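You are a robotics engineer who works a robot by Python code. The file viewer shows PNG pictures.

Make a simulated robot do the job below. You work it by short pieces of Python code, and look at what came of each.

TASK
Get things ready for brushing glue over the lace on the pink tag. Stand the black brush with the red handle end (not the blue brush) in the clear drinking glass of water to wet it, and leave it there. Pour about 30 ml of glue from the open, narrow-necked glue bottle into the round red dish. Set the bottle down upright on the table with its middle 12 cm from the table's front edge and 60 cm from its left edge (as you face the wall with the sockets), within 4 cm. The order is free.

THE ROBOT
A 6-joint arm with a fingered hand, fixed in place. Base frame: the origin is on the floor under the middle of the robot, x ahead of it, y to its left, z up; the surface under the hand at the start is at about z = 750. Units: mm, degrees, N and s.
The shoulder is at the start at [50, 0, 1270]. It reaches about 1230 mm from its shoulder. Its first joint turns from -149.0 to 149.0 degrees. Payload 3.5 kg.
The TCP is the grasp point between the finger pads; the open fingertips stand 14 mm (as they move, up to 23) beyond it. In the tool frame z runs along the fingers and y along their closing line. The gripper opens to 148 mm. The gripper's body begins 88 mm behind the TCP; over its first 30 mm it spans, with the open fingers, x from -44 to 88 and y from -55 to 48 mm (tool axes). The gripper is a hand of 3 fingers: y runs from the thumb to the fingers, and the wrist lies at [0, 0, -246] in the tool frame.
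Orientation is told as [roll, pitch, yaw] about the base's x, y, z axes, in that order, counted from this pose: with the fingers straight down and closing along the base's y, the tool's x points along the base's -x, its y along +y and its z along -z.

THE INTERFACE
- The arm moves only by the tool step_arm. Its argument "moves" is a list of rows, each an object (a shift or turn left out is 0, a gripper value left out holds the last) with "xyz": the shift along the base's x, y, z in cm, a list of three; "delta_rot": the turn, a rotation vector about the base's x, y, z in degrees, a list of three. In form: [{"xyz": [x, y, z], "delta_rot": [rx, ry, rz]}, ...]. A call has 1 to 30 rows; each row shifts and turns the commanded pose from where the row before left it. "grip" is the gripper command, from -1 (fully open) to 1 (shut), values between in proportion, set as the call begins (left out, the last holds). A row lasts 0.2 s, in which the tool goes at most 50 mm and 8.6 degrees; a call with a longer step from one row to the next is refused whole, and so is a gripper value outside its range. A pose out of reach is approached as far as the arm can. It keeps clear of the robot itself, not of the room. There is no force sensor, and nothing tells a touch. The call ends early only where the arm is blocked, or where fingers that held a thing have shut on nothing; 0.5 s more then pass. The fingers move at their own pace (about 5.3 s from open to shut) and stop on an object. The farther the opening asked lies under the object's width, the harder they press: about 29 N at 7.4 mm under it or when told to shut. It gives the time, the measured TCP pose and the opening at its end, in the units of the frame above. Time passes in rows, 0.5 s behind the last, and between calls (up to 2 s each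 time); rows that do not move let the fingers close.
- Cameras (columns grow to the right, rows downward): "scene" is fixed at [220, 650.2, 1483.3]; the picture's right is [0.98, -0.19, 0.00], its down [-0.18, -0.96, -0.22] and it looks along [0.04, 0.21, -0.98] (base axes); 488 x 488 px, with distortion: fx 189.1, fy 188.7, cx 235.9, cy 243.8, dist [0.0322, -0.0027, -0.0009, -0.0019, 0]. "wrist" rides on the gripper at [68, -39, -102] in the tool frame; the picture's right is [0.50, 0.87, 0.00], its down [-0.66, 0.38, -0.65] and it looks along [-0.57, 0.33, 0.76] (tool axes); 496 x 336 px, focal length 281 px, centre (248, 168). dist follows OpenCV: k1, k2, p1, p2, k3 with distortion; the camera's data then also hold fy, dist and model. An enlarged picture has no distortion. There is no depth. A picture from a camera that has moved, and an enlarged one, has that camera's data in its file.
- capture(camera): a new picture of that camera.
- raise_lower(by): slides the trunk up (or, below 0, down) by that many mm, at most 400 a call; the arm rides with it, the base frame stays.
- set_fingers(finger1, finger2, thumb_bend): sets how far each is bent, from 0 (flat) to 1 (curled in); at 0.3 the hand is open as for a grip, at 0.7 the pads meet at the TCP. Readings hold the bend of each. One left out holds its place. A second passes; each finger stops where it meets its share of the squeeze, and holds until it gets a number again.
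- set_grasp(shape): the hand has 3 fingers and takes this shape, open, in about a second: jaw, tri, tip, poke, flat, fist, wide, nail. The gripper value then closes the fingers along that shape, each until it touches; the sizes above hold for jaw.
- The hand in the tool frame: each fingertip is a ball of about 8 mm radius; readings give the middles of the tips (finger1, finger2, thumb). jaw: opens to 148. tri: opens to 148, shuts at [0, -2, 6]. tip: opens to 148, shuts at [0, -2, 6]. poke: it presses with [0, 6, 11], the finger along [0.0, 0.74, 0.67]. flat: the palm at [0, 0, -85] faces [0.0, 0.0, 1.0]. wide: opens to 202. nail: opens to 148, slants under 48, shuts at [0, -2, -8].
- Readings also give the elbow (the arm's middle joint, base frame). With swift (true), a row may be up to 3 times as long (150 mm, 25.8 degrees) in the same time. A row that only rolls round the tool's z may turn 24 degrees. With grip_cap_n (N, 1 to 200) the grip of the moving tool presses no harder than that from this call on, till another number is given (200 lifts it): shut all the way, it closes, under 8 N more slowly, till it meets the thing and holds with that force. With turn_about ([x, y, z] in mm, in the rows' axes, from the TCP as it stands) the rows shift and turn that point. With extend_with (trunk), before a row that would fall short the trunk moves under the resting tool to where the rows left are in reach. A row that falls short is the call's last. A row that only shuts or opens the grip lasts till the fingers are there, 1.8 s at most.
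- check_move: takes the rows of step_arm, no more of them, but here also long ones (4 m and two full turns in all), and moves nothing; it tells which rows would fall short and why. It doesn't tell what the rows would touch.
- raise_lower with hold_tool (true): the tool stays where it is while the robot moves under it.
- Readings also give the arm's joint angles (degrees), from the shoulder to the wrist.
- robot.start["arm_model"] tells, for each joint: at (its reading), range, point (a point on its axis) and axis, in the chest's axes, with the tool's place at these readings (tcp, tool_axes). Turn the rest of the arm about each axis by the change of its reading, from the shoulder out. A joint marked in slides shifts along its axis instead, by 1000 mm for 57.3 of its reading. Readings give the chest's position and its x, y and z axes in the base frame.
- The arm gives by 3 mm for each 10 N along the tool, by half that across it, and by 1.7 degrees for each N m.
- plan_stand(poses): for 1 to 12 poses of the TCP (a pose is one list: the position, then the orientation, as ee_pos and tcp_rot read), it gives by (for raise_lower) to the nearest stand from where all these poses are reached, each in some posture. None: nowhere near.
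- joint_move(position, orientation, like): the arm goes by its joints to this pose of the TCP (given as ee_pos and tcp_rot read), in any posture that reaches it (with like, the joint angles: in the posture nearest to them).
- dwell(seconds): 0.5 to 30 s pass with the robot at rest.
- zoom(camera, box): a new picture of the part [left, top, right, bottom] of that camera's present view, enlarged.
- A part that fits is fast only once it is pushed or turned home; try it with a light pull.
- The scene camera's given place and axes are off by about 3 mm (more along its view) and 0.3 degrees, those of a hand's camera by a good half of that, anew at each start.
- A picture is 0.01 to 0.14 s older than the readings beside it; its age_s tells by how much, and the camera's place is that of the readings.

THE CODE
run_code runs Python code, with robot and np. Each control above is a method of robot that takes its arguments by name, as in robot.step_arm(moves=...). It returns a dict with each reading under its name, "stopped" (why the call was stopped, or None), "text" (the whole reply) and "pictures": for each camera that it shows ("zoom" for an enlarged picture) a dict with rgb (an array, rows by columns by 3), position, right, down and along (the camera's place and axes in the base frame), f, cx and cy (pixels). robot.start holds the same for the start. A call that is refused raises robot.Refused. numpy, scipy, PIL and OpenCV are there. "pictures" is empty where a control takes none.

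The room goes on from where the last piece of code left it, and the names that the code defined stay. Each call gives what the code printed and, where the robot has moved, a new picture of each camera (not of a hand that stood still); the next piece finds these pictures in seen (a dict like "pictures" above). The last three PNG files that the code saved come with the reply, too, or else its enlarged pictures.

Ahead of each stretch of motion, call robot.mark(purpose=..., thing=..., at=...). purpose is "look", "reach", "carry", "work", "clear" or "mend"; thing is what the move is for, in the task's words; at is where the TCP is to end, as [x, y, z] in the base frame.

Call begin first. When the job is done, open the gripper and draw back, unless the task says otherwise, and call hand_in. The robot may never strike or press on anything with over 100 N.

Request:
begin()

```text
The code runs in /workdir/runs/start0.
time_s: 0.0
ee_pos: [115.5, 520.6, 1024.8]
tcp_rot: [0.0, 0.0, 0.0]
finger_gap: 147.7
shape: jaw
bend: [0.3, 0.3, 0.3]
fingertips: [[70.5, 41.2, 6.0], [-71.2, 40.6, 6.4], [-0.1, -81.2, 6.7]]
joint angles: [-82.8, 0.0, 2.7, 2.1, 0.0, -90.0, -7.2]
elbow: [105.0, 418.5, 1270.6]
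trunk travel left (down, up): [-785.0, 185.0]
chest position: [0.4, 0.6, 1268.7]
chest axes: [[1.0, 0.0, 0.0], [0.0, 1.0, -0.0001], [0.0, 0.0001, 1.0]]
at 0 s; pictures: scene, wrist
```

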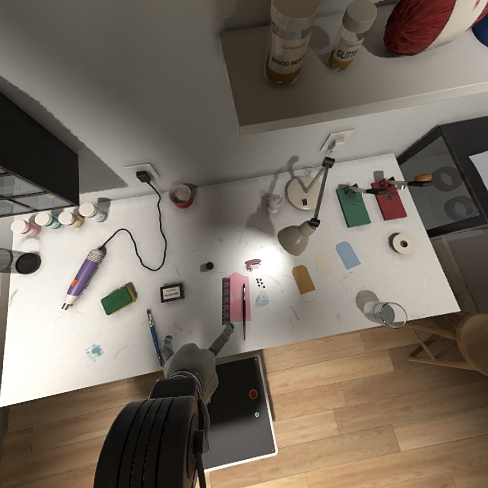

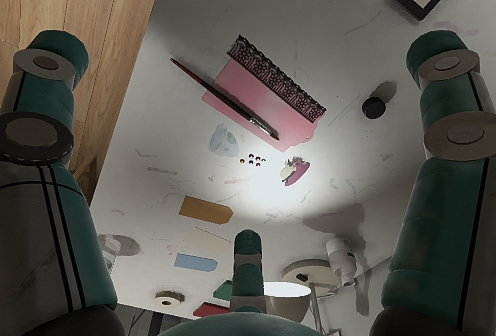

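```python
print(robot.start.keys())
for k,v in robot.start.items():
    if k!='pictures': print(k, v)
for c,p in robot.start['pictures'].items():
    print(c,{k:v for k,v in p.items() if k!='rgb'})
z1=robot.zoom(camera='scene',box=[150,150,330,330])
z2=robot.zoom(camera='scene',box=[310,200,470,360])
z3=robot.zoom(camera='scene',box=[180,240,290,350])
print(z1['text'])
```

```text
dict_keys(['stopped', 'text', 'time_s', 'ee_pos', 'tcp_rot', 'finger_gap', 'shape', 'bend', 'fingertips', 'joint angles', 'elbow', 'trunk travel left (down, up)', 'chest position', 'chest axes', 'pictures', 'arm_model'])
stopped None
text time_s: 0.0
ee_pos: [115.5, 520.6, 1024.8]
tcp_rot: [0.0, 0.0, 0.0]
finger_gap: 147.7
shape: jaw
bend: [0.3, 0.3, 0.3]
fingertips: [[70.5, 41.2, 6.0], [-71.2, 40.6, 6.4], [-0.1, -81.2, 6.7]]
joint angles: [-82.8, 0.0, 2.7, 2.1, 0.0, -90.0, -7.2]
elbow: [105.0, 418.5, 1270.6]
trunk travel left (down, up): [-785.0, 185.0]
chest position: [0.4, 0.6, 1268.7]
chest axes: [[1.0, 0.0, 0.0], [0.0, 1.0, -0.0001], [0.0, 0.0001, 1.0]]
time_s 0.0
ee_pos [115.5, 520.6, 1024.8]
tcp_rot [0.0, 0.0, 0.0]
finger_gap 147.7
shape jaw
bend [0.3, 0.3, 0.3]
fingertips [[70.5, 41.2, 6.0], [-71.2, 40.6, 6.4], [-0.1, -81.2, 6.7]]
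joint angles [-82.8, 0.0, 2.7, 2.1, 0.0, -90.0, -7.2]
elbow [105.0, 418.5, 1270.6]
trunk travel left (down, up) [-785.0, 185.0]
chest position [0.4, 0.6, 1268.7]
chest axes [[1.0, 0.0, 0.0], [0.0, 1.0, -0.0001], [0.0, 0.0001, 1.0]]
arm_model {'at': [-82.76, 0.0, 2.73, 2.13, -0.01, -90.0, -7.24], 'range': [[-147.0, 147.0], [0.0, 0.0], [0.0, 16.0], [0.0, 16.0], [-164.0, 164.0], [-115.0, 115.0], [-172.0, 172.0]], 'point': [[50.0, -0.2, -109.9], [50.0, -0.2, 0.1], [96.4, 364.5, 0.1], [103.6, 421.3, 0.1], [103.6, 421.3, 0.1], [116.2, 520.5, 0.1], [116.2, 520.5, -64.9]], 'axis': [[0.0, 0.0001, -1.0], [0.0, 0.0, 0.0], [0.126, 0.992, 0.0002], [0.126, 0.992, 0.0002], [0.126, 0.992, 0.0002], [0.992, -0.126, 0.0], [0.0001, 0.0001, -1.0]], 'slides': [False, False, True, True, False, False, False], 'tcp': [116.2, 520.5, -245.5], 'tool_axes': [[-1.0, 0.0, -0.0001], [0.0, 1.0, 0.0001], [0.0001, 0.0001, -1.0]]}
scene {'position': array([ 220. ,  650.2, 1483.3]), 'right': array([ 0.9821, -0.1884,  0.    ]), 'down': array([-0.1838, -0.9586, -0.2175]), 'along': array([ 0.041 ,  0.2136, -0.9761]), 'f': 189.1, 'cx': 235.9, 'cy': 243.8, 'fy': 188.7, 'dist': array([ 0.0322, -0.0027, -0.0009, -0.0019,  0.    ]), 'model': 'radial', 'age_s': 0.032}
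wrist {'position': array([  48.8,  480.5, 1125.8]), 'right': array([-4.999e-01,  8.661e-01, -3.000e-04]), 'down': array([0.6553, 0.3784, 0.6538]), 'along': array([ 0.5664,  0.3266, -0.7566]), 'f': 281.3, 'cx': 248.0, 'cy': 168.0, 'age_s': 0.054}
2.73 times; it has an f, cx and cy of its own
at 0 s; pictures: 002_zoom.png, 003_zoom.png, 004_zoom.png
```

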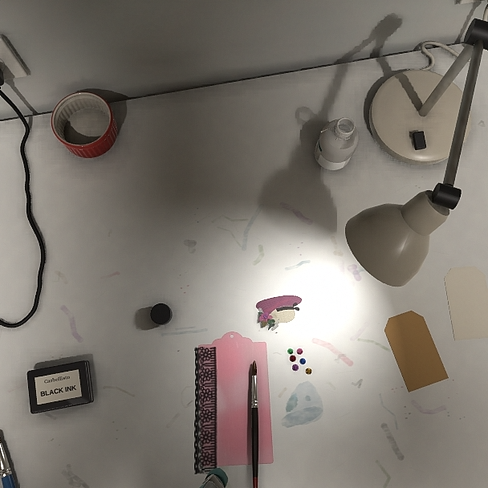

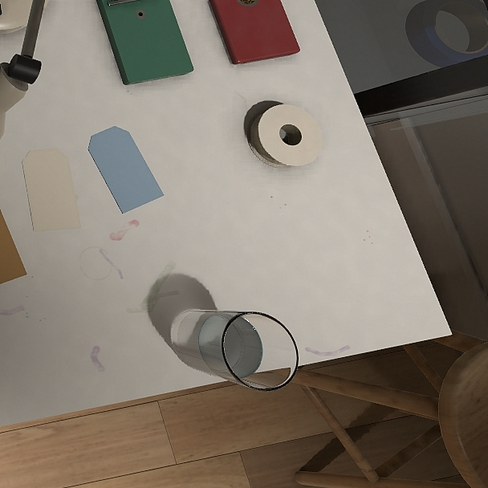

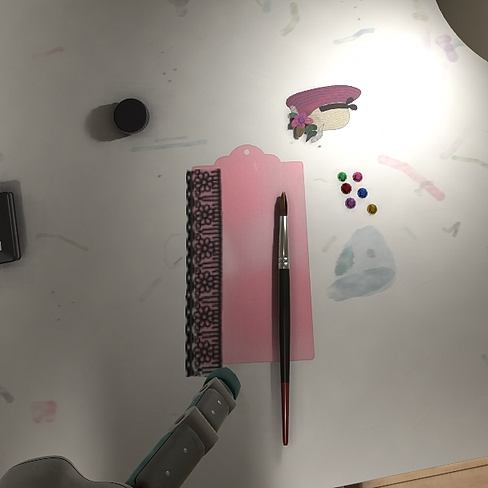

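```python
import cv2
from PIL import Image
def ray(p,u,v):
    if 'dist' in p and p['dist'] is not None:
        K=np.array([[p['f'],0,p['cx']],[0,p.get('fy',p['f']),p['cy']],[0,0,1.]])
        x,y=cv2.undistortPointsIter(np.array([[[u,v]]],float),K,np.array(p['dist']),None,None,(3,100,1e-9))[0,0]
    else:
        x=(u-p['cx'])/p['f']; y=(v-p['cy'])/p.get('fy',p['f'])
    d=x*np.array(p['right'])+y*np.array(p['down'])+np.array(p['along'])
    return np.array(p['position'],float),d/np.linalg.norm(d)
def onz(p,u,v,z=750):
    o,d=ray(p,u,v); return o+d*(z-o[2])/d[2]
def proj(p,P):
    q=np.array(P,float)-p['position']
    c=np.array([q@p['right'],q@p['down'],q@p['along']])
    x,y=c[0]/c[2],c[1]/c[2]
    if 'dist' in p and p['dist'] is not None:
        k1,k2,p1,p2,k3=p['dist']; r2=x*x+y*y
        s=1+k1*r2+k2*r2**2+k3*r2**3
        x,y=x*s+2*p1*x*y+p2*(r2+2*x*x), y*s+p1*(r2+2*y*y)+2*p2*x*y
    return np.array([p['cx']+p['f']*x,p['cy']+p.get('fy',p['f'])*y])
def tri(*obs):
    A=np.zeros((3,3));b=np.zeros(3);rs=[]
    for p,u,v in obs:
        o,d=ray(p,u,v);M=np.eye(3)-np.outer(d,d);A+=M;b+=M@o;rs.append((o,M))
    X=np.linalg.solve(A,b)
    return X,[round(float(np.linalg.norm(M@(X-o))),1) for o,M in rs]
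def Z(cam,box,name=None,scale=2,gamma=1):
    p=robot.zoom(camera=cam,box=box)['pictures']['zoom']
    if name:
        a=(255*(p['rgb']/255.)**gamma).astype(np.uint8)
        im=Image.fromarray(a); im.resize((im.width*scale,im.height*scale),Image.LANCZOS).save(name)
    return p
np.set_printoptions(precision=1,suppress=True)
S0=robot.start['pictures']['scene'];W0=robot.start['pictures']['wrist']
zb=Z('scene',[250,175,304,229],'a.png',gamma=.7)
zd=Z('scene',[160,172,206,218],'b.png',gamma=.7)
wb=Z('wrist',[260,215,390,335],'c.png',gamma=.7)
print({k:v for k,v in zb.items() if k!='rgb'})
print({k:v for k,v in wb.items() if k!='rgb'},wb['rgb'].shape)
```

```text
{'position': array([ 220. ,  650.2, 1483.3]), 'right': array([ 1. , -0.2,  0. ]), 'down': array([-0.2, -1. , -0.2]), 'along': array([ 0. ,  0.2, -1. ]), 'f': 1714.0, 'cx': -127.6, 'cy': 621.9, 'age_s': 0.032}
{'position': array([  48.8,  480.5, 1125.8]), 'right': array([-0.5,  0.9, -0. ]), 'down': array([0.7, 0.4, 0.7]), 'along': array([ 0.6,  0.3, -0.8]), 'f': 787.5, 'cx': 32.4, 'cy': -131.6, 'age_s': 0.054} (336, 496, 3)
at 0 s; pictures: a.png, b.png, c.png
```

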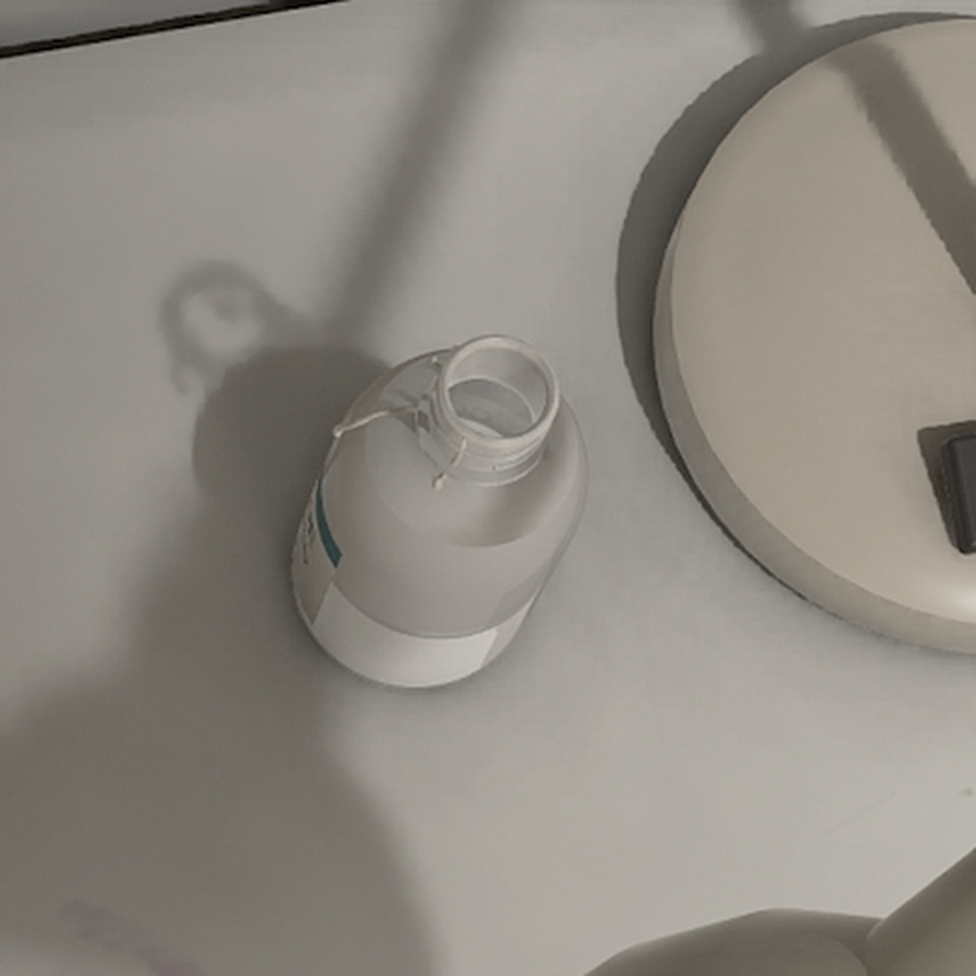

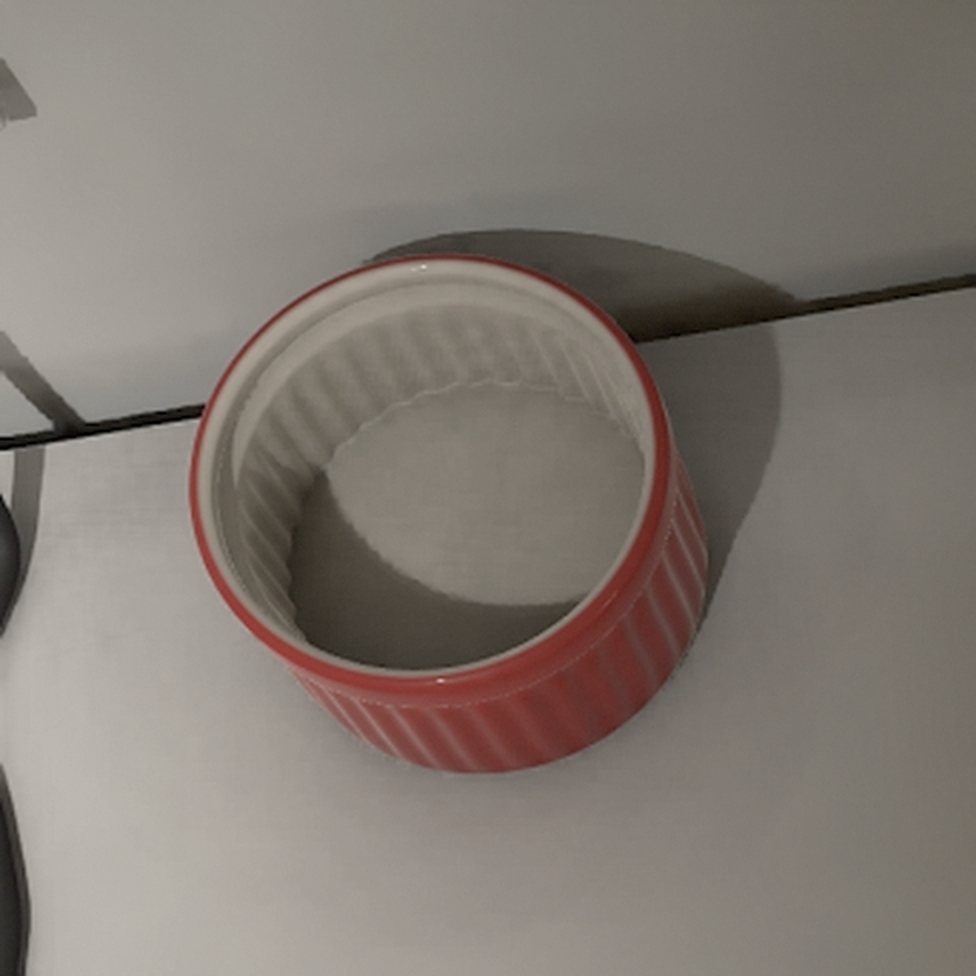

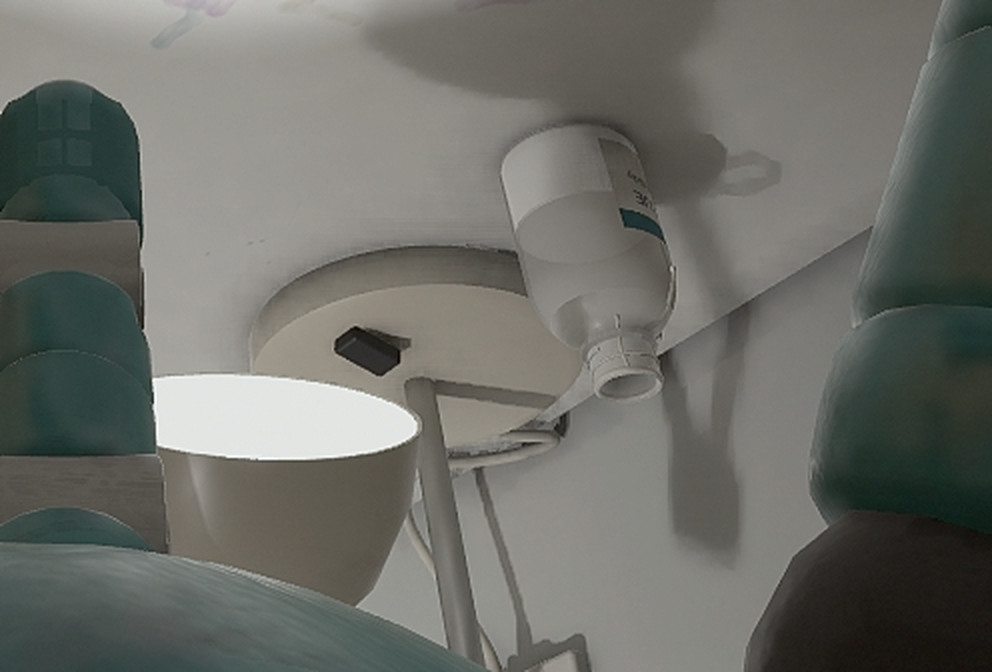

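```python
print('mouth',tri((zb,499/2,390/2),(wb,628/2,384/2)))
zbr=Z('scene',[212,272,286,346],'a.png',gamma=.8)
wbr=Z('wrist',[155,30,335,190],'b.png',gamma=.8)
zg=Z('scene',[352,280,412,340],'c.png',gamma=.8)
```

```text
mouth (array([428.8, 936. , 844.3]), [1.6, 1.6])
at 0 s; pictures: a.png, b.png, c.png
```

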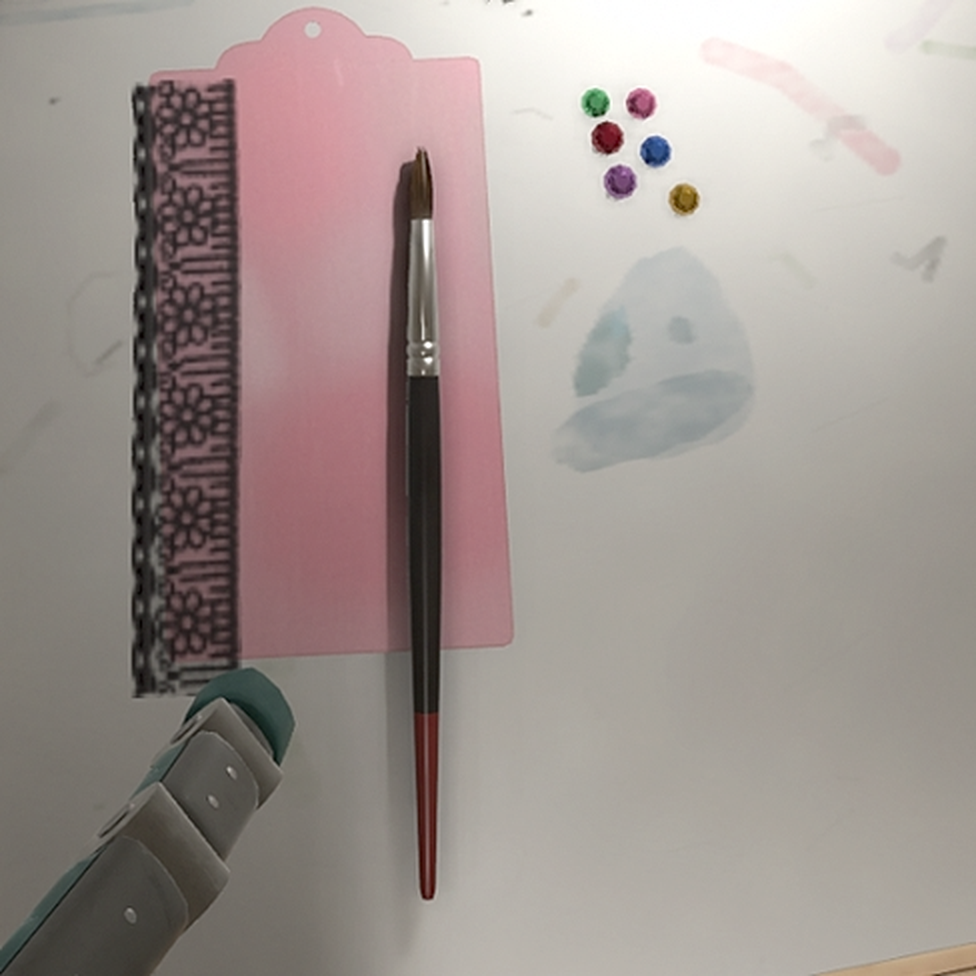

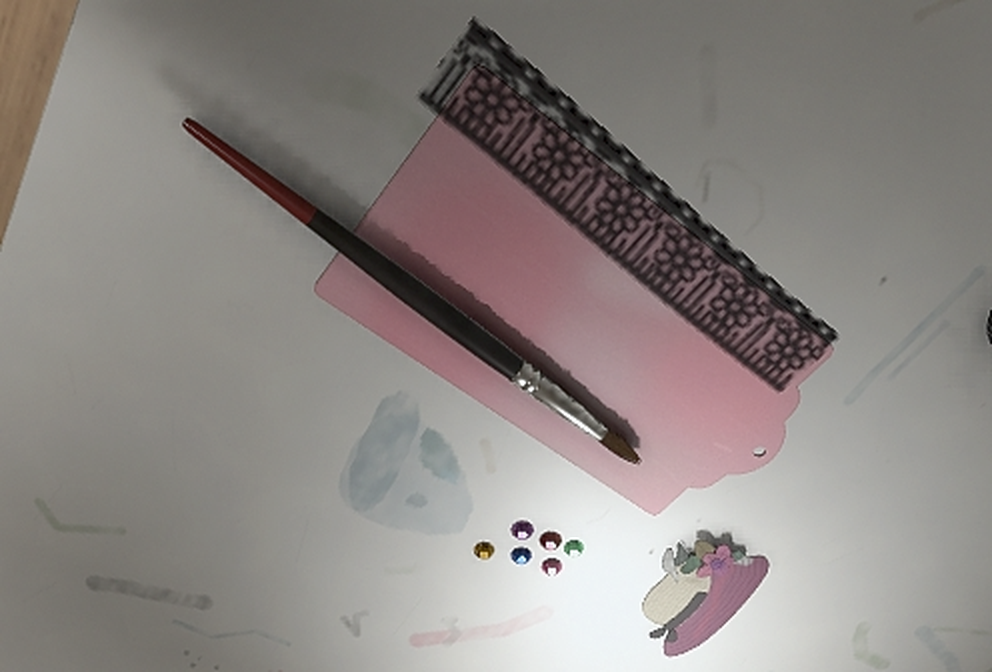

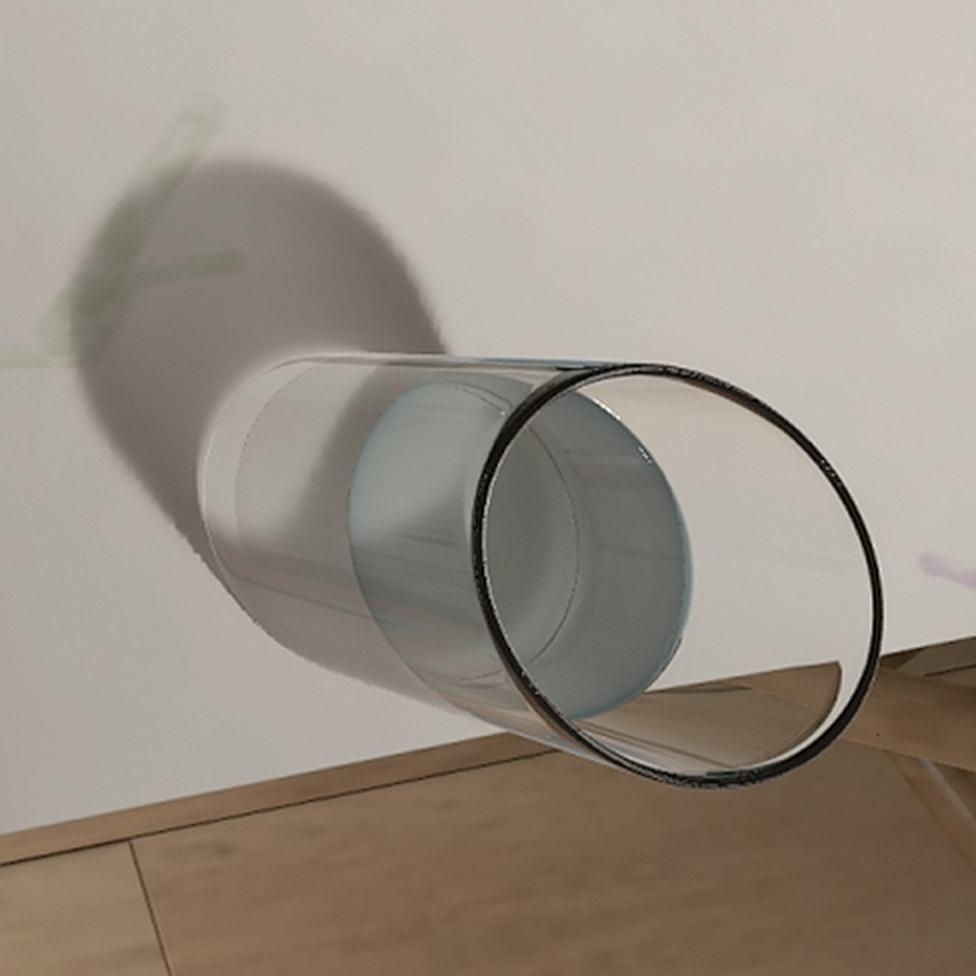

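```python
pairs={'tip':((422,148),(640,462)),'end':((428,898),(184,122)),'red':((427,714),(312,218)),'fer0':((422,220),(603,438)),'fer1':((424,376),(518,372)),
'hole':((313,29),(759,452)),'c1':((513,645),(314,290)),'c2':((479,57),(656,516)),'gold':((684,199),(484,550)),'green':((596,102),(574,547)),'lace':((133,696),(474,16)),'dot':((54,100),(883,280))}
for k,(a,b) in pairs.items():
    print(k,tri((zbr,a[0]/2,a[1]/2),(wbr,b[0]/2,b[1]/2)),onz(zbr,a[0]/2,a[1]/2),onz(wbr,b[0]/2,b[1]/2))
zl=Z('scene',[0,200,220,420],'a.png',gamma=.8)
wg=Z('wrist',[60,205,170,285],'b.png',gamma=.8)
zall=Z('scene',[0,0,488,488],'c.png',gamma=.7)
```

```text
tip (array([251.9, 655.5, 751.9]), [0.5, 0.5]) [252.3 655.1 750. ] [252.6 656.7 750. ]
end (array([215. , 459.8, 751.7]), [0.9, 0.9]) [214.7 460.2 750. ] [216.2 458.9 750. ]
red (array([223.6, 506.4, 753.4]), [0.0, 0.0]) [223.6 505.8 750. ] [225.2 506.7 750. ]
fer0 (array([247.9, 635.8, 755.2]), [0.4, 0.4]) [248.3 635.4 750. ] [250.4 638.2 750. ]
fer1 (array([240., 594., 754.]), [0.5, 0.5]) [240.4 593.3 750. ] [241.7 595.6 750. ]
hole (array([227.5, 694.8, 747.3]), [0.6, 0.6]) [227.9 694.3 750. ] [225.8 693.7 750. ]
c1 (array([250.6, 518.2, 746.8]), [0.0, 0.0]) [250.5 518.7 750. ] [248.9 517.9 750. ]
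c2 (array([273.3, 678. , 747.4]), [0.7, 0.7]) [273.6 677.3 750. ] [271.3 677.1 750. ]
gold (array([323.5, 627. , 747. ]), [0.1, 0.1]) [323.2 627.  750. ] [321.2 625.9 750. ]
green (array([304.4, 658.8, 745.9]), [0.4, 0.4]) [304.2 658.4 750. ] [301.4 657.1 750. ]
lace (array([144.7, 524. , 743. ]), [0.4, 0.4]) [145.2 525.5 750. ] [143.2 523.  750. ]
dot (array([149.5, 689.2, 743.8]), [0.7, 0.7]) [150.6 688.5 750. ] [147.3 686.3 750. ]
at 0 s; pictures: a.png, b.png, c.png
```

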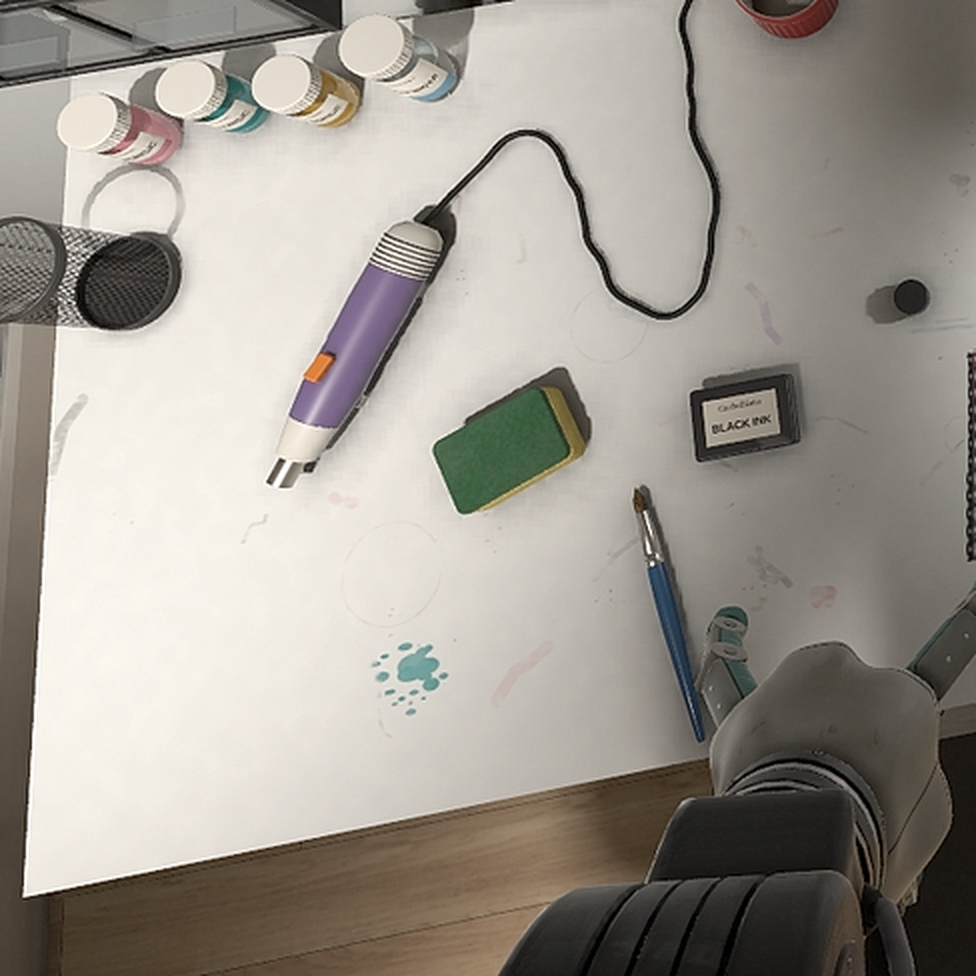

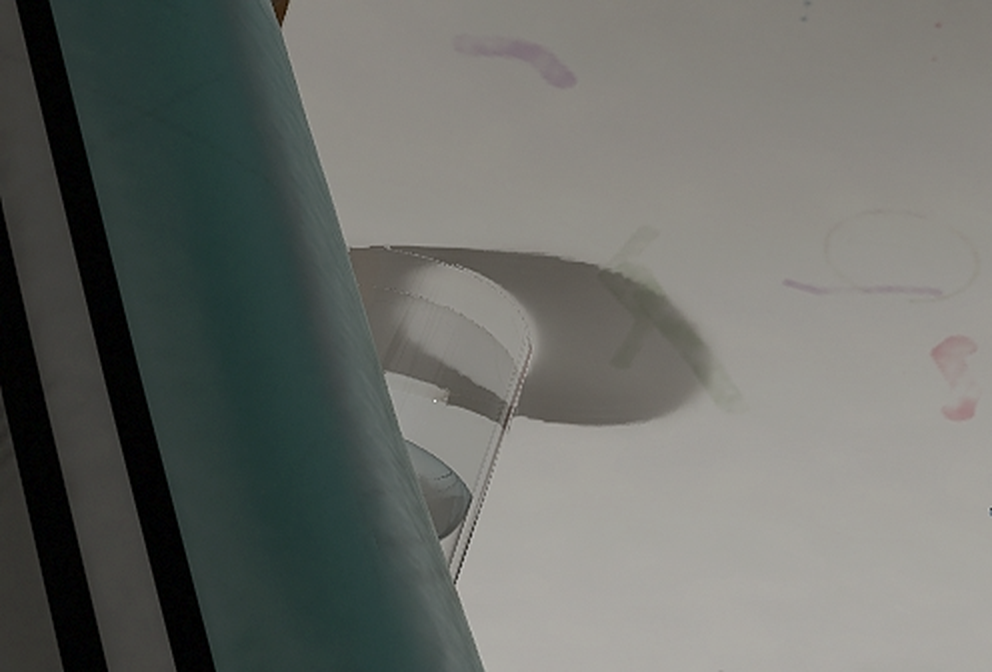

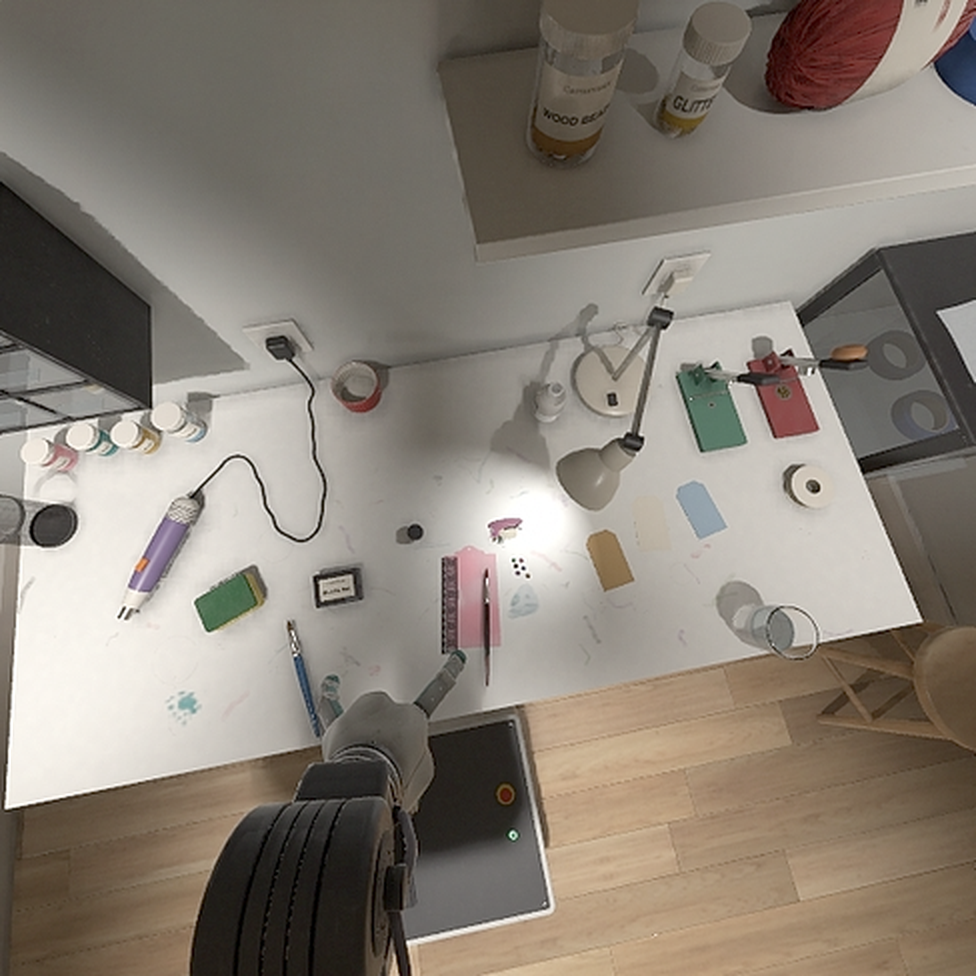

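```python
from scipy.optimize import least_squares
for n,(u,v) in dict(FL=(23,896),L1=(50,420),L2=(70,150),F1=(400,815),F2=(700,757),F3=(960,708)).items(): print(n,onz(zl,u/2,v/2))
for n,(u,v) in dict(FL=(5,809),FR=(922,622),BR=(791,301),F=(600,687),B=(450,357),cap=(413,534),ink=(337,588),bl0=(290,620),bl1=(318,736),sponge=(232,598),cord=(326,490),cord2=(305,541)).items(): print(n,onz(zall,u/2,v/2))
print('front wrist',onz(W0,155,0),onz(W0,92,200),onz(wbr,78/2,0),onz(wbr,0,255/2))
def circ(p,pts,z):
    P=np.array([onz(p,u/2,v/2,z)[:2] for u,v in pts])
    r=least_squares(lambda c:np.linalg.norm(P-c[:2],axis=1)-c[2],[*P.mean(0),30])
    return r.x,np.abs(r.fun).max().round(1)
print('glass base',circ(zg,[(197,470),(205,420),(240,378),(300,354),(205,540),(240,610),(290,655)],750))
rim=[(471,520),(500,430),(570,376),(650,364),(750,392),(830,460),(884,600),(860,705),(800,765),(720,788),(620,765),(520,690),(485,610)]
for z in (850,860,870,880,890): print('rim',z,circ(zg,rim,z))
for z in (800,810,820): print('water',z,circ(zg,[(349,510),(375,420),(440,381),(692,580),(660,675),(590,718),(380,630),(660,470)],z))
drim=[(190,480),(230,360),(320,280),(440,254),(560,285),(640,360),(670,460),(640,570),(560,650),(430,688),(300,660),(215,570)]
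for z in (785,790,795,800,805): print('dishrim',z,circ(zd,drim,z))
print('dishbase',circ(zd,[(370,750),(470,773),(570,755),(650,700),(700,625),(330,720)],750))
print('wall',onz(zd,0,443/2),onz(zd,970/2,283/2))
print('bottle base',circ(zb,[(292,570),(305,625),(350,670),(415,688),(480,670),(520,630)],750))
for z in (844,850,855):print('mouth',z,circ(zb,[(440,390),(460,348),(500,335),(545,355),(559,395),(540,435),(500,447),(460,432)],z))
print('switch',tri((z1['pictures']['zoom'],419,139),(wb,367/2,352/2)))
```

```text
FL [-585.9  428.1  750. ]
L1 [-585.7  777.7  750. ]
L2 [-581.5 1014.2  750. ]
F1 [-308.5  429.1  750. ]
F2 [-80.8 425.5 750. ]
F3 [121.2 421.4 750. ]
FL [-586.   427.5  750. ]
FR [991.7 417.1 750. ]
BR [ 999.8 1078.4  750. ]
F [403.8 422.  750. ]
B [ 262.4 1085.5  750. ]
cap [130.3 740.7 750. ]
ink [-19.7 670.6 750. ]
bl0 [-108.   631.5  750. ]
bl1 [-78.8 437.8 750. ]
sponge [-206.8  688.7  750. ]
cord [-19.2 854.5 750. ]
cord2 [-68.1 765.6 750. ]
front wrist [160.3 419.6 750. ] [554.7 419.5 750. ] [197.8 419.5 750. ] [290.3 420.2 750. ]
glass base (array([692.8, 469.4,  35.1]), np.float64(0.9))
rim 850 (array([685.9, 471.8,  39.1]), np.float64(0.8))
rim 860 (array([678.5, 474.6,  38.4]), np.float64(0.8))
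rim 870 (array([671.2, 477.4,  37.8]), np.float64(0.8))
rim 880 (array([663.8, 480.2,  37.2]), np.float64(0.8))
rim 890 (array([656.4, 483.1,  36.6]), np.float64(0.8))
water 800 (array([692.4, 468.8,  35.3]), np.float64(0.8))
water 810 (array([685.4, 471.5,  34.8]), np.float64(0.7))
water 820 (array([678.5, 474.1,  34.3]), np.float64(0.7))
dishrim 785 (array([  70. , 1044.6,   44.9]), np.float64(0.8))
dishrim 790 (array([  71.1, 1041.8,   44.6]), np.float64(0.8))
dishrim 795 (array([  72.2, 1038.9,   44.2]), np.float64(0.8))
dishrim 800 (array([  73.2, 1036.1,   43.9]), np.float64(0.8))
dishrim 805 (array([  74.3, 1033.3,   43.6]), np.float64(0.7))
dishbase (array([  71.2, 1041.8,   44. ]), np.float64(0.3))
wall [ -20.6 1085.9  750. ] [ 173.7 1084.2  750. ]
bottle base (array([430.4, 936. ,  27.5]), np.float64(0.2))
mouth 844 (array([430.1, 934.9,  12.2]), np.float64(0.3))
mouth 850 (array([428.2, 932.2,  12.1]), np.float64(0.3))
mouth 855 (array([426.5, 930. ,  12. ]), np.float64(0.3))
switch (array([551.7, 923.1, 779.1]), [0.7, 0.7])
at 0 s; pictures: none, as the robot has not moved
```

```python
from scipy.spatial.transform import Rotation as Ro, Slerp
R0=np.diag([-1.,1,-1])
def Rof(rpy): return Ro.from_euler('xyz',rpy,degrees=True).as_matrix()@R0
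def rpyof(R): return Ro.from_matrix(R@R0.T).as_euler('xyz',degrees=True)
def rv(v): return Ro.from_rotvec(np.array(v,float),degrees=True).as_matrix()
last=robot.start
cmdP=np.array(last['ee_pos'],float); cmdR=Rof(last['tcp_rot'])
def rows_from(poses,P=None,R=None):
    P=cmdP if P is None else P; R=cmdR if R is None else R
    rows=[]
    for p,r in poses:
        rows.append({'xyz':[float(x) for x in (np.array(p)-P)/10],'delta_rot':[float(x) for x in Ro.from_matrix(r@R.T).as_rotvec(degrees=True)]})
        P=np.array(p,float);R=r
    return rows
def line(P0,Ra,P1,Rb,mm=40,deg=7.5,n=None):
    P0=np.array(P0,float);P1=np.array(P1,float)
    w=Ro.from_matrix(Rb@Ra.T).as_rotvec(degrees=True)
    n=n or int(max(1,np.ceil(np.linalg.norm(P1-P0)/mm),np.ceil(np.linalg.norm(w)/deg)))
    return [(P0+(P1-P0)*i/n, rv(w*i/n)@Ra) for i in range(1,n+1)]
Rb=Rof([0,0,79.3])
print(robot.check_move(moves=rows_from(line(cmdP,cmdR,[224,506,830],Rb)+[([224,506,752],Rb)]))['text'])
for z in (755,758,761,764): print('inner floor',z,circ(zg,[(237,480),(255,415),(310,368),(250,560),(580,560),(565,620),(520,668),(570,495),(545,445),(460,680)],z))
print('rim',circ(zg,rim,841))
zl2=Z('scene',[265,140,355,265],'a.png',gamma=.7)
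```

```text
would fall short: row 1, 2, 3, 4, 5, 6, 7, 8, 9, 10, 11, 12 (row 1: the arm can't take that pose from this posture; short by 20.0 mm and 7.0 degrees; no clear posture reaches the last pose from here; with extend_with the robot looks for a place from which the rows are in reach)
fingertips at the last pose, as now bent (base frame): [[172.0, 444.0, 745.0], [198.0, 584.0, 745.0], [306.0, 491.0, 745.0]]
inner floor 755 (array([701.4, 467.4,  37. ]), np.float64(2.2))
inner floor 758 (array([699.4, 468.2,  36.9]), np.float64(2.2))
inner floor 761 (array([697.4, 469. ,  36.7]), np.float64(2.2))
inner floor 764 (array([695.4, 469.7,  36.6]), np.float64(2.2))
rim (array([692.5, 469.2,  39.6]), np.float64(0.8))
at 0 s; pictures: scene, wrist, a.png
```

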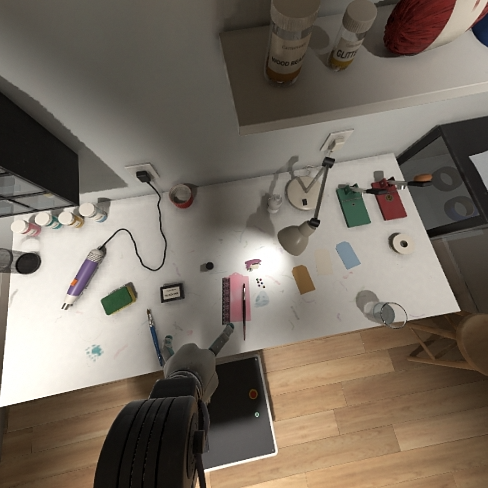

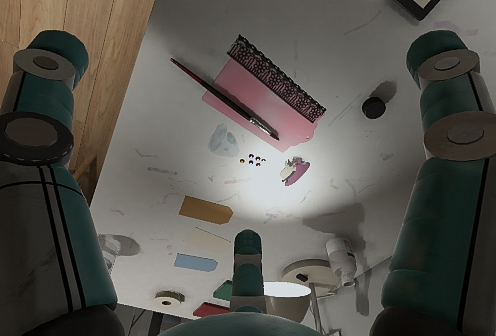

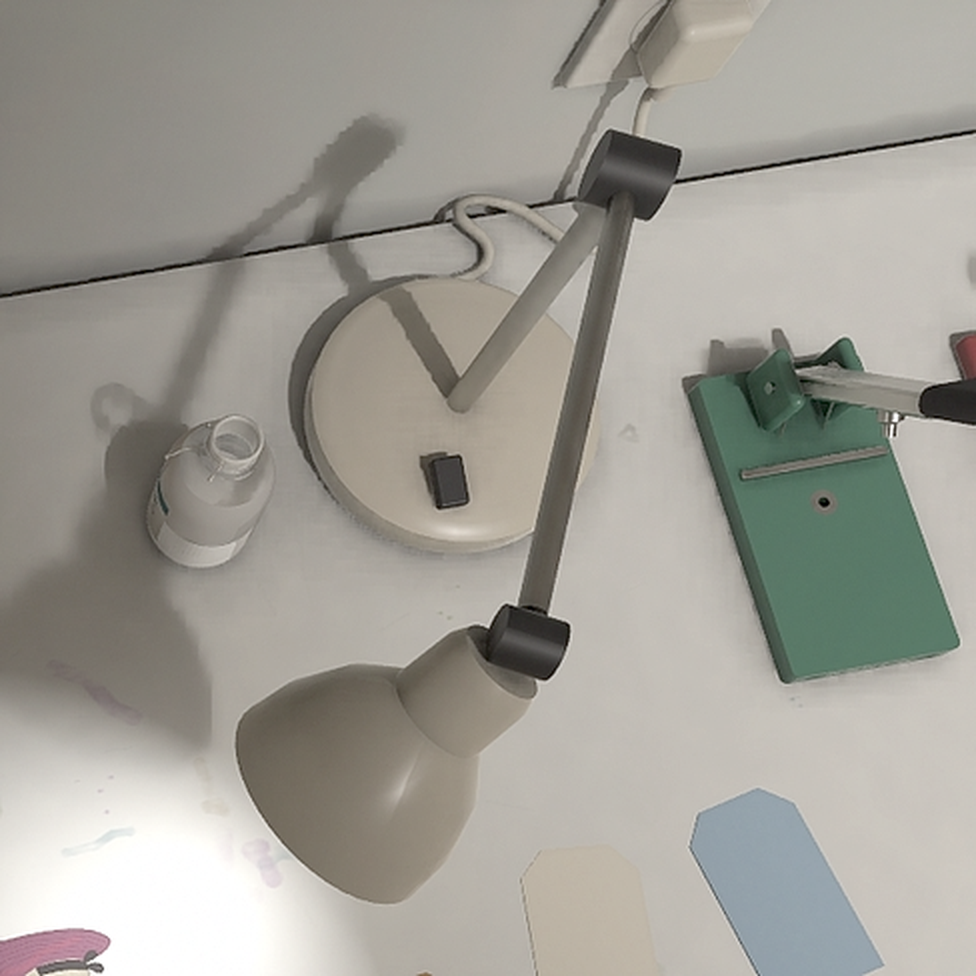

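```python
def ck(rows): 
    r=robot.check_move(moves=rows); return r['text'].split('\nfingertips')[0]
print(ck([{'xyz':[0,0,-.3]}]*30))
print(ck([{'xyz':[0,0,.3]}]*30))
print(ck([{'xyz':[1,0,0]}]*10))
print(ck([{'delta_rot':[0,0,7]}]*12))
print(ck([{'delta_rot':[3,0,0]}]*20))
print(ck([{'delta_rot':[0,3,0]}]*20))
print(robot.plan_stand(poses=[[224,506,752,0,0,79.3]]))
print(robot.plan_stand(poses=[[224,506,752,0,0,79.3],[224,506,772,0,0,79.3]])['text'])
print(robot.plan_stand(poses=[[224,506,752,0,0,79.3],[224,506,812,0,0,79.3]])['text'])
print(robot.check_move(moves=[{'xyz':[0,0,-2]}]))
```

```text
would fall short: row 3, 5, 9, 11, 15, 17, 18, 19, 20, 22, 26, 27, 28 (row 3: the arm can't take that pose from this posture; short by 3.0 mm and 0.0 degrees; no clear posture reaches the last pose from here; with extend_with the robot looks for a place from which the rows are in reach)
would fall short: row 1, 2, 4, 6, 7, 8, 10, 12, 13, 14, 16, 21, 23, 24, 25, 26, 29, 30 (row 1: the arm can't take that pose from this posture; short by 3.0 mm and 0.0 degrees; no clear posture reaches the last pose from here; with extend_with the robot looks for a place from which the rows are in reach)
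every row is in reach
every row is in reach
would fall short: row 5, 7 (row 5: the arm can't take that pose from this posture; short by 2.0 mm and 3.0 degrees; no clear posture reaches the last pose from here; with extend_with the robot looks for a place from which the rows are in reach)
would fall short: row 5, 7 (row 5: the arm can't take that pose from this posture; short by 2.0 mm and 3.0 degrees; no clear posture reaches the last pose from here; with extend_with the robot looks for a place from which the rows are in reach)
{'stopped': None, 'text': 'by: None', 'by': None, 'pictures': {}}
by: None
by: None
{'stopped': None, 'text': "would fall short: row 1 (row 1: the arm can't take that pose from this posture; short by 20.0 mm and 0.0 degrees; no clear posture reaches the last pose from here; with extend_with the robot looks for a place from which the rows are in reach)\nfingertips at the last pose, as now bent (base frame): [[45.0, 562.0, 998.0], [187.0, 562.0, 998.0], [116.0, 439.0, 998.0]]", 'would fall short': "row 1 (row 1: the arm can't take that pose from this posture; short by 20.0 mm and 0.0 degrees; no clear posture reaches the last pose from here; with extend_with the robot looks for a place from which the rows are in reach)", 'fingertips at the last pose, as now bent (base frame)': [[45.0, 562.0, 998.0], [187.0, 562.0, 998.0], [116.0, 439.0, 998.0]], 'pictures': {}}
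at 0 s; pictures: scene, wrist
```

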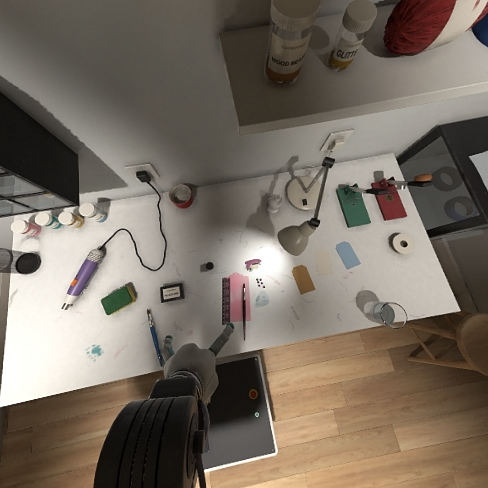

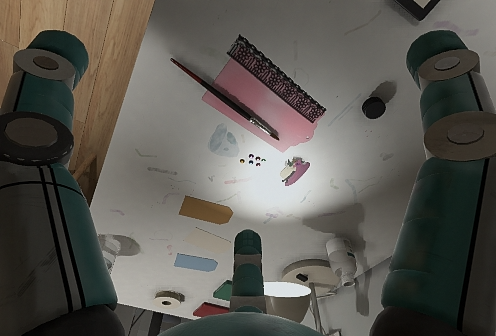

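```python
for s in (-.1,-.2,-.5,-1,-2,-4): print(s,ck([{'xyz':[0,0,s]}]*(30 if s>-1.5 else 7))[:230])
for s in (-.3,-.6,-.9,-1.2,-1.5,-3,-5,-10,-20): print(s,ck([{'xyz':[0,0,s]}])[:260])
for z in (1024.8,1000,900,800,760): print(z,robot.plan_stand(poses=[[115.5,520.6,z,0,0,0]])['text'])
```

```text
-0.1 would fall short: row 3, 6, 21, 24, 30 (row 3: the arm can't take that pose from this posture; short by 3.0 mm and 0.0 degrees; no clear posture reaches the last pose from here; with extend_with the robot looks for a place from wh
-0.2 would fall short: row 2, 4, 6, 8, 10, 12, 14, 16, 18, 20, 22, 24, 26, 28, 30 (row 2: the arm can't take that pose from this posture; short by 4.0 mm and 0.0 degrees; no clear posture reaches the last pose from here; with extend_wi
-0.5 would fall short: row 1, 2, 3, 4, 5, 6, 7, 8, 9, 10, 11, 12, 13, 14, 15, 16, 17, 18, 19, 20, 21, 22, 23, 24, 25, 26, 27, 28, 29, 30 (row 1: the arm can't take that pose from this posture; short by 5.0 mm and 0.0 degrees; the last 
-1 would fall short: row 1, 2, 3, 4, 5, 6, 7, 8, 9, 10, 11, 12, 13, 14, 15, 16, 17, 18, 19, 20, 21, 22, 23, 24, 25, 26, 27, 28, 29, 30 (row 1: the arm can't take that pose from this posture; short by 10.0 mm and 0.0 degrees; the last
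-2 would fall short: row 1, 2, 3, 4, 5, 6, 7 (row 1: the arm can't take that pose from this posture; short by 20.0 mm and 0.0 degrees; no clear posture reaches the last pose from here; with extend_with the robot looks for a place fro
-4 would fall short: row 1, 2, 3, 4, 5, 6, 7 (row 1: the arm can't take that pose from this posture; short by 39.0 mm and 0.0 degrees; no clear posture reaches the last pose from here; with extend_with the robot looks for a place fro
-0.3 every row is in reach
-0.6 would fall short: row 1 (row 1: the arm can't take that pose from this posture; short by 6.0 mm and 0.0 degrees; no clear posture reaches the last pose from here; with extend_with the robot looks for a place from which the rows are in reach)
-0.9 would fall short: row 1 (row 1: the arm can't take that pose from this posture; short by 9.0 mm and 0.0 degrees; no clear posture reaches the last pose from here; with extend_with the robot looks for a place from which the rows are in reach)
-1.2 would fall short: row 1 (row 1: the arm can't take that pose from this posture; short by 12.0 mm and 0.0 degrees; no clear posture reaches the last pose from here; with extend_with the robot looks for a place from which the rows are in reach)
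-1.5 would fall short: row 1 (row 1: the arm can't take that pose from this posture; short by 15.0 mm and 0.0 degrees; no clear posture reaches the last pose from here; with extend_with the robot looks for a place from which the rows are in reach)
-3 would fall short: row 1 (row 1: the arm can't take that pose from this posture; short by 30.0 mm and 0.0 degrees; no clear posture reaches the last pose from here; with extend_with the robot looks for a place from which the rows are in reach)
-5 would fall short: row 1 (row 1: the arm can't take that pose from this posture; short by 49.0 mm and 0.0 degrees; the last pose is in reach with the trunk moved by -50.0 mm; with extend_with the robot looks for a place from which the rows are in reach)
-10 would fall short: row 1 (row 1: the arm can't take that pose from this posture; short by 99.0 mm and 0.0 degrees; the last pose is in reach with the trunk moved by -100.0 mm; with extend_with the robot looks for a place from which the rows are in reach)
-20 would fall short: row 1 (row 1: the arm can't take that pose from this posture; short by 199.0 mm and 0.0 degrees; the last pose is in reach with the trunk moved by -200.0 mm; with extend_with the robot looks for a place from which the rows are in reach)
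1024.8 by: 0.0
1000 by: None
900 by: None
800 by: None
760 by: None
at 0 s; pictures: scene, wrist
```

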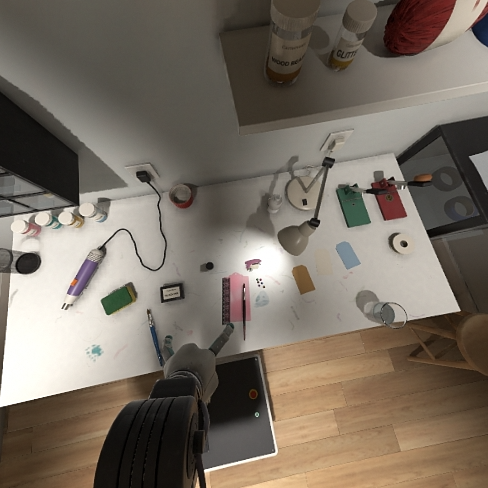

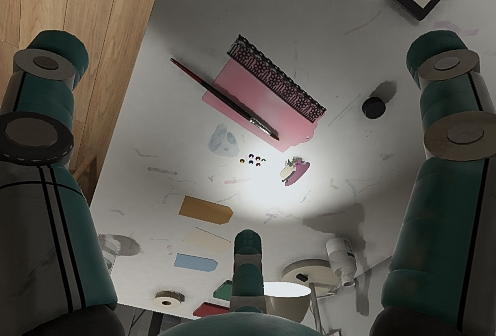

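```python
def show(r):
    print({k:r[k] for k in r if k not in('pictures','text','chest axes')})
def go(poses,**kw):
    global cmdP,cmdR,last
    r=robot.step_arm(moves=rows_from(poses),**kw); last=r
    cmdP=np.array(poses[-1][0],float);cmdR=poses[-1][1]
    show(r)
    print('err',np.array(r['ee_pos'])-cmdP,Ro.from_matrix(Rof(r['tcp_rot'])@cmdR.T).as_rotvec(degrees=True))
    return r
def g(mm): return 1-mm/74
robot.mark(purpose='reach',thing='black brush with the red handle end',at=[223,504,757])
show(robot.set_grasp(shape='nail'))
r=go(line(cmdP,cmdR,[223,504,850],Rb,deg=7),grip=g(45))
print(r['text'])
```

```text
{'stopped': None, 'time_s': 0.9, 'ee_pos': [115.5, 520.6, 1024.8], 'tcp_rot': [0.0, 0.0, 0.0], 'finger_gap': 147.7, 'shape': 'nail', 'bend': [0.3, 0.3, 0.3], 'fingertips': [[70.5, 41.2, 6.0], [-71.2, 40.6, 6.4], [-0.1, -81.2, 6.7]], 'joint angles': [-82.8, 0.0, 2.7, 2.1, 0.0, -90.0, -7.2], 'elbow': [105.0, 418.5, 1270.6], 'trunk travel left (down, up)': [-785.0, 185.0], 'chest position': [0.4, 0.6, 1268.7]}
{'stopped': None, 'time_s': 1.6, 'ee_pos': [117.2, 521.6, 1024.6], 'tcp_rot': [0.0, 0.1, 0.6], 'finger_gap': 131.1, 'shape': 'nail', 'bend': [0.37, 0.37, 0.34], 'fingertips': [[60.3, 34.4, 5.8], [-60.2, 34.7, 6.4], [0.3, -68.7, 5.8]], 'joint angles': [-82.6, 0.0, 2.7, 2.1, 0.0, -90.0, -7.9], 'elbow': [105.0, 418.5, 1270.6], 'out of reach, approached as far as the arm can': "row 1 (row 1: the arm can't take that pose from this posture; short by 16.0 mm and 6.0 degrees)", "joints allow a turn about the tool's z of": [180.0, -160.0], 'trunk travel left (down, up)': [-785.0, 185.0], 'chest position': [0.3, 0.6, 1268.7]}
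err [-105.8   17.6  174.6] [ -0.1   0.1 -78.7]
time_s: 1.6
ee_pos: [117.2, 521.6, 1024.6]
tcp_rot: [0.0, 0.1, 0.6]
finger_gap: 131.1
shape: nail
bend: [0.37, 0.37, 0.34]
fingertips: [[60.3, 34.4, 5.8], [-60.2, 34.7, 6.4], [0.3, -68.7, 5.8]]
joint angles: [-82.6, 0.0, 2.7, 2.1, 0.0, -90.0, -7.9]
elbow: [105.0, 418.5, 1270.6]
out of reach, approached as far as the arm can: row 1 (row 1: the arm can't take that pose from this posture; short by 16.0 mm and 6.0 degrees)
joints allow a turn about the tool's z of: [180.0, -160.0]
trunk travel left (down, up): [-785.0, 185.0]
chest position: [0.3, 0.6, 1268.7]
chest axes: [[1.0, 0.0, 0.0], [0.0, 1.0, -0.0001], [0.0, 0.0001, 1.0]]
at 2 s; pictures: scene, wrist
```

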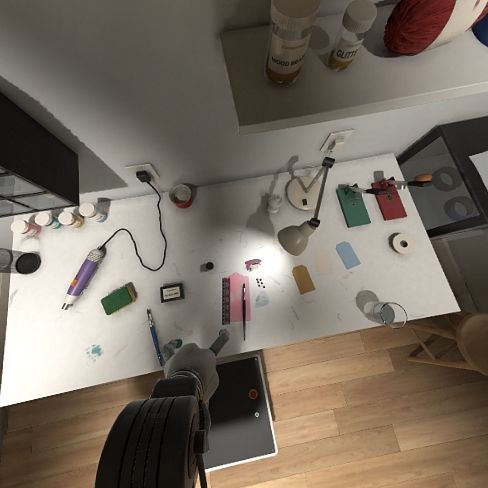

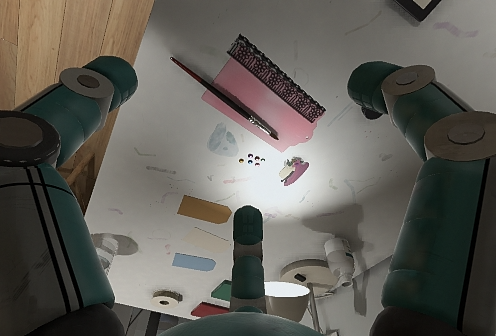

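```python
def sync(r=None):
    global cmdP,cmdR,last
    if r is not None: last=r
    cmdP=np.array(last['ee_pos'],float); cmdR=Rof(last['tcp_rot'])
sync()
print(ck([{'delta_rot':[6,0,0]}]*10)[:200])
print(ck([{'delta_rot':[8,0,0]}]*10)[:200])
print(robot.check_move(moves=[{'delta_rot':[3,0,0]}]*20)['text'])
# tilt about the wrist then z rows
Wp=cmdP-246*cmdR[:,2]
ps=[(Wp+246*(rv([a,0,0])@cmdR)[:,2],rv([a,0,0])@cmdR) for a in np.arange(1,9)*7.5]
print(ck(rows_from(ps))[:200])
for s in (-.3,-1,-3): print(s,ck(rows_from(ps)+[{'xyz':[0,0,s]}]*10)[:200])
try: print(robot.check_move(moves=[{'xyz':[0,0,-2]}]*5,extend_with='trunk')['text'])
except Exception as e: print(e)
```

```text
would fall short: row 2, 3, 4, 5, 6, 7, 8, 9, 10 (row 2: the arm can't take that pose from this posture; short by 2.0 mm and 6.0 degrees; no clear posture reaches the last pose from here; with extend_
would fall short: row 2, 3, 4, 5, 6, 7, 8, 9, 10 (row 2: the arm can't take that pose from this posture; short by 3.0 mm and 4.0 degrees; no clear posture reaches the last pose from here; with extend_
would fall short: row 3, 5, 7 (row 3: the arm can't take that pose from this posture; short by 2.0 mm and 3.0 degrees; no clear posture reaches the last pose from here; with extend_with the robot looks for a place from which the rows are in reach)
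fingertips at the last pose, as now bent (base frame): [[91.0, 521.0, 1040.0], [143.0, 521.0, 1040.0], [117.0, 500.0, 1000.0]]
every row is in reach
-0.3 would fall short: row 9, 11, 13, 15, 17 (row 9: the arm can't take that pose from this posture; short by 3.0 mm and 0.0 degrees; no clear posture reaches the last pose from here; with extend_with the 
-1 would fall short: row 9, 10, 11, 12, 13, 14, 15, 16, 17, 18 (row 9: the arm can't take that pose from this posture; short by 11.0 mm and 0.0 degrees; the last pose is in reach with the trunk moved by 
-3 would fall short: row 9, 10, 11, 12, 13, 14, 15, 16, 17, 18 (row 9: the arm can't take that pose from this posture; short by 31.0 mm and 0.0 degrees; the last pose is in reach with the trunk moved by 
would fall short: row 1, 2, 3, 4, 5 (row 1: the arm can't take that pose from this posture; short by 20.0 mm and 0.0 degrees; the last pose is in reach with the trunk moved by -100.0 mm; with extend_with the robot looks for a place from which the rows are in reach)
fingertips at the last pose, as now bent (base frame): [[91.0, 535.0, 931.0], [143.0, 536.0, 931.0], [117.0, 491.0, 929.0]]
at 3 s; pictures: scene, wrist
```

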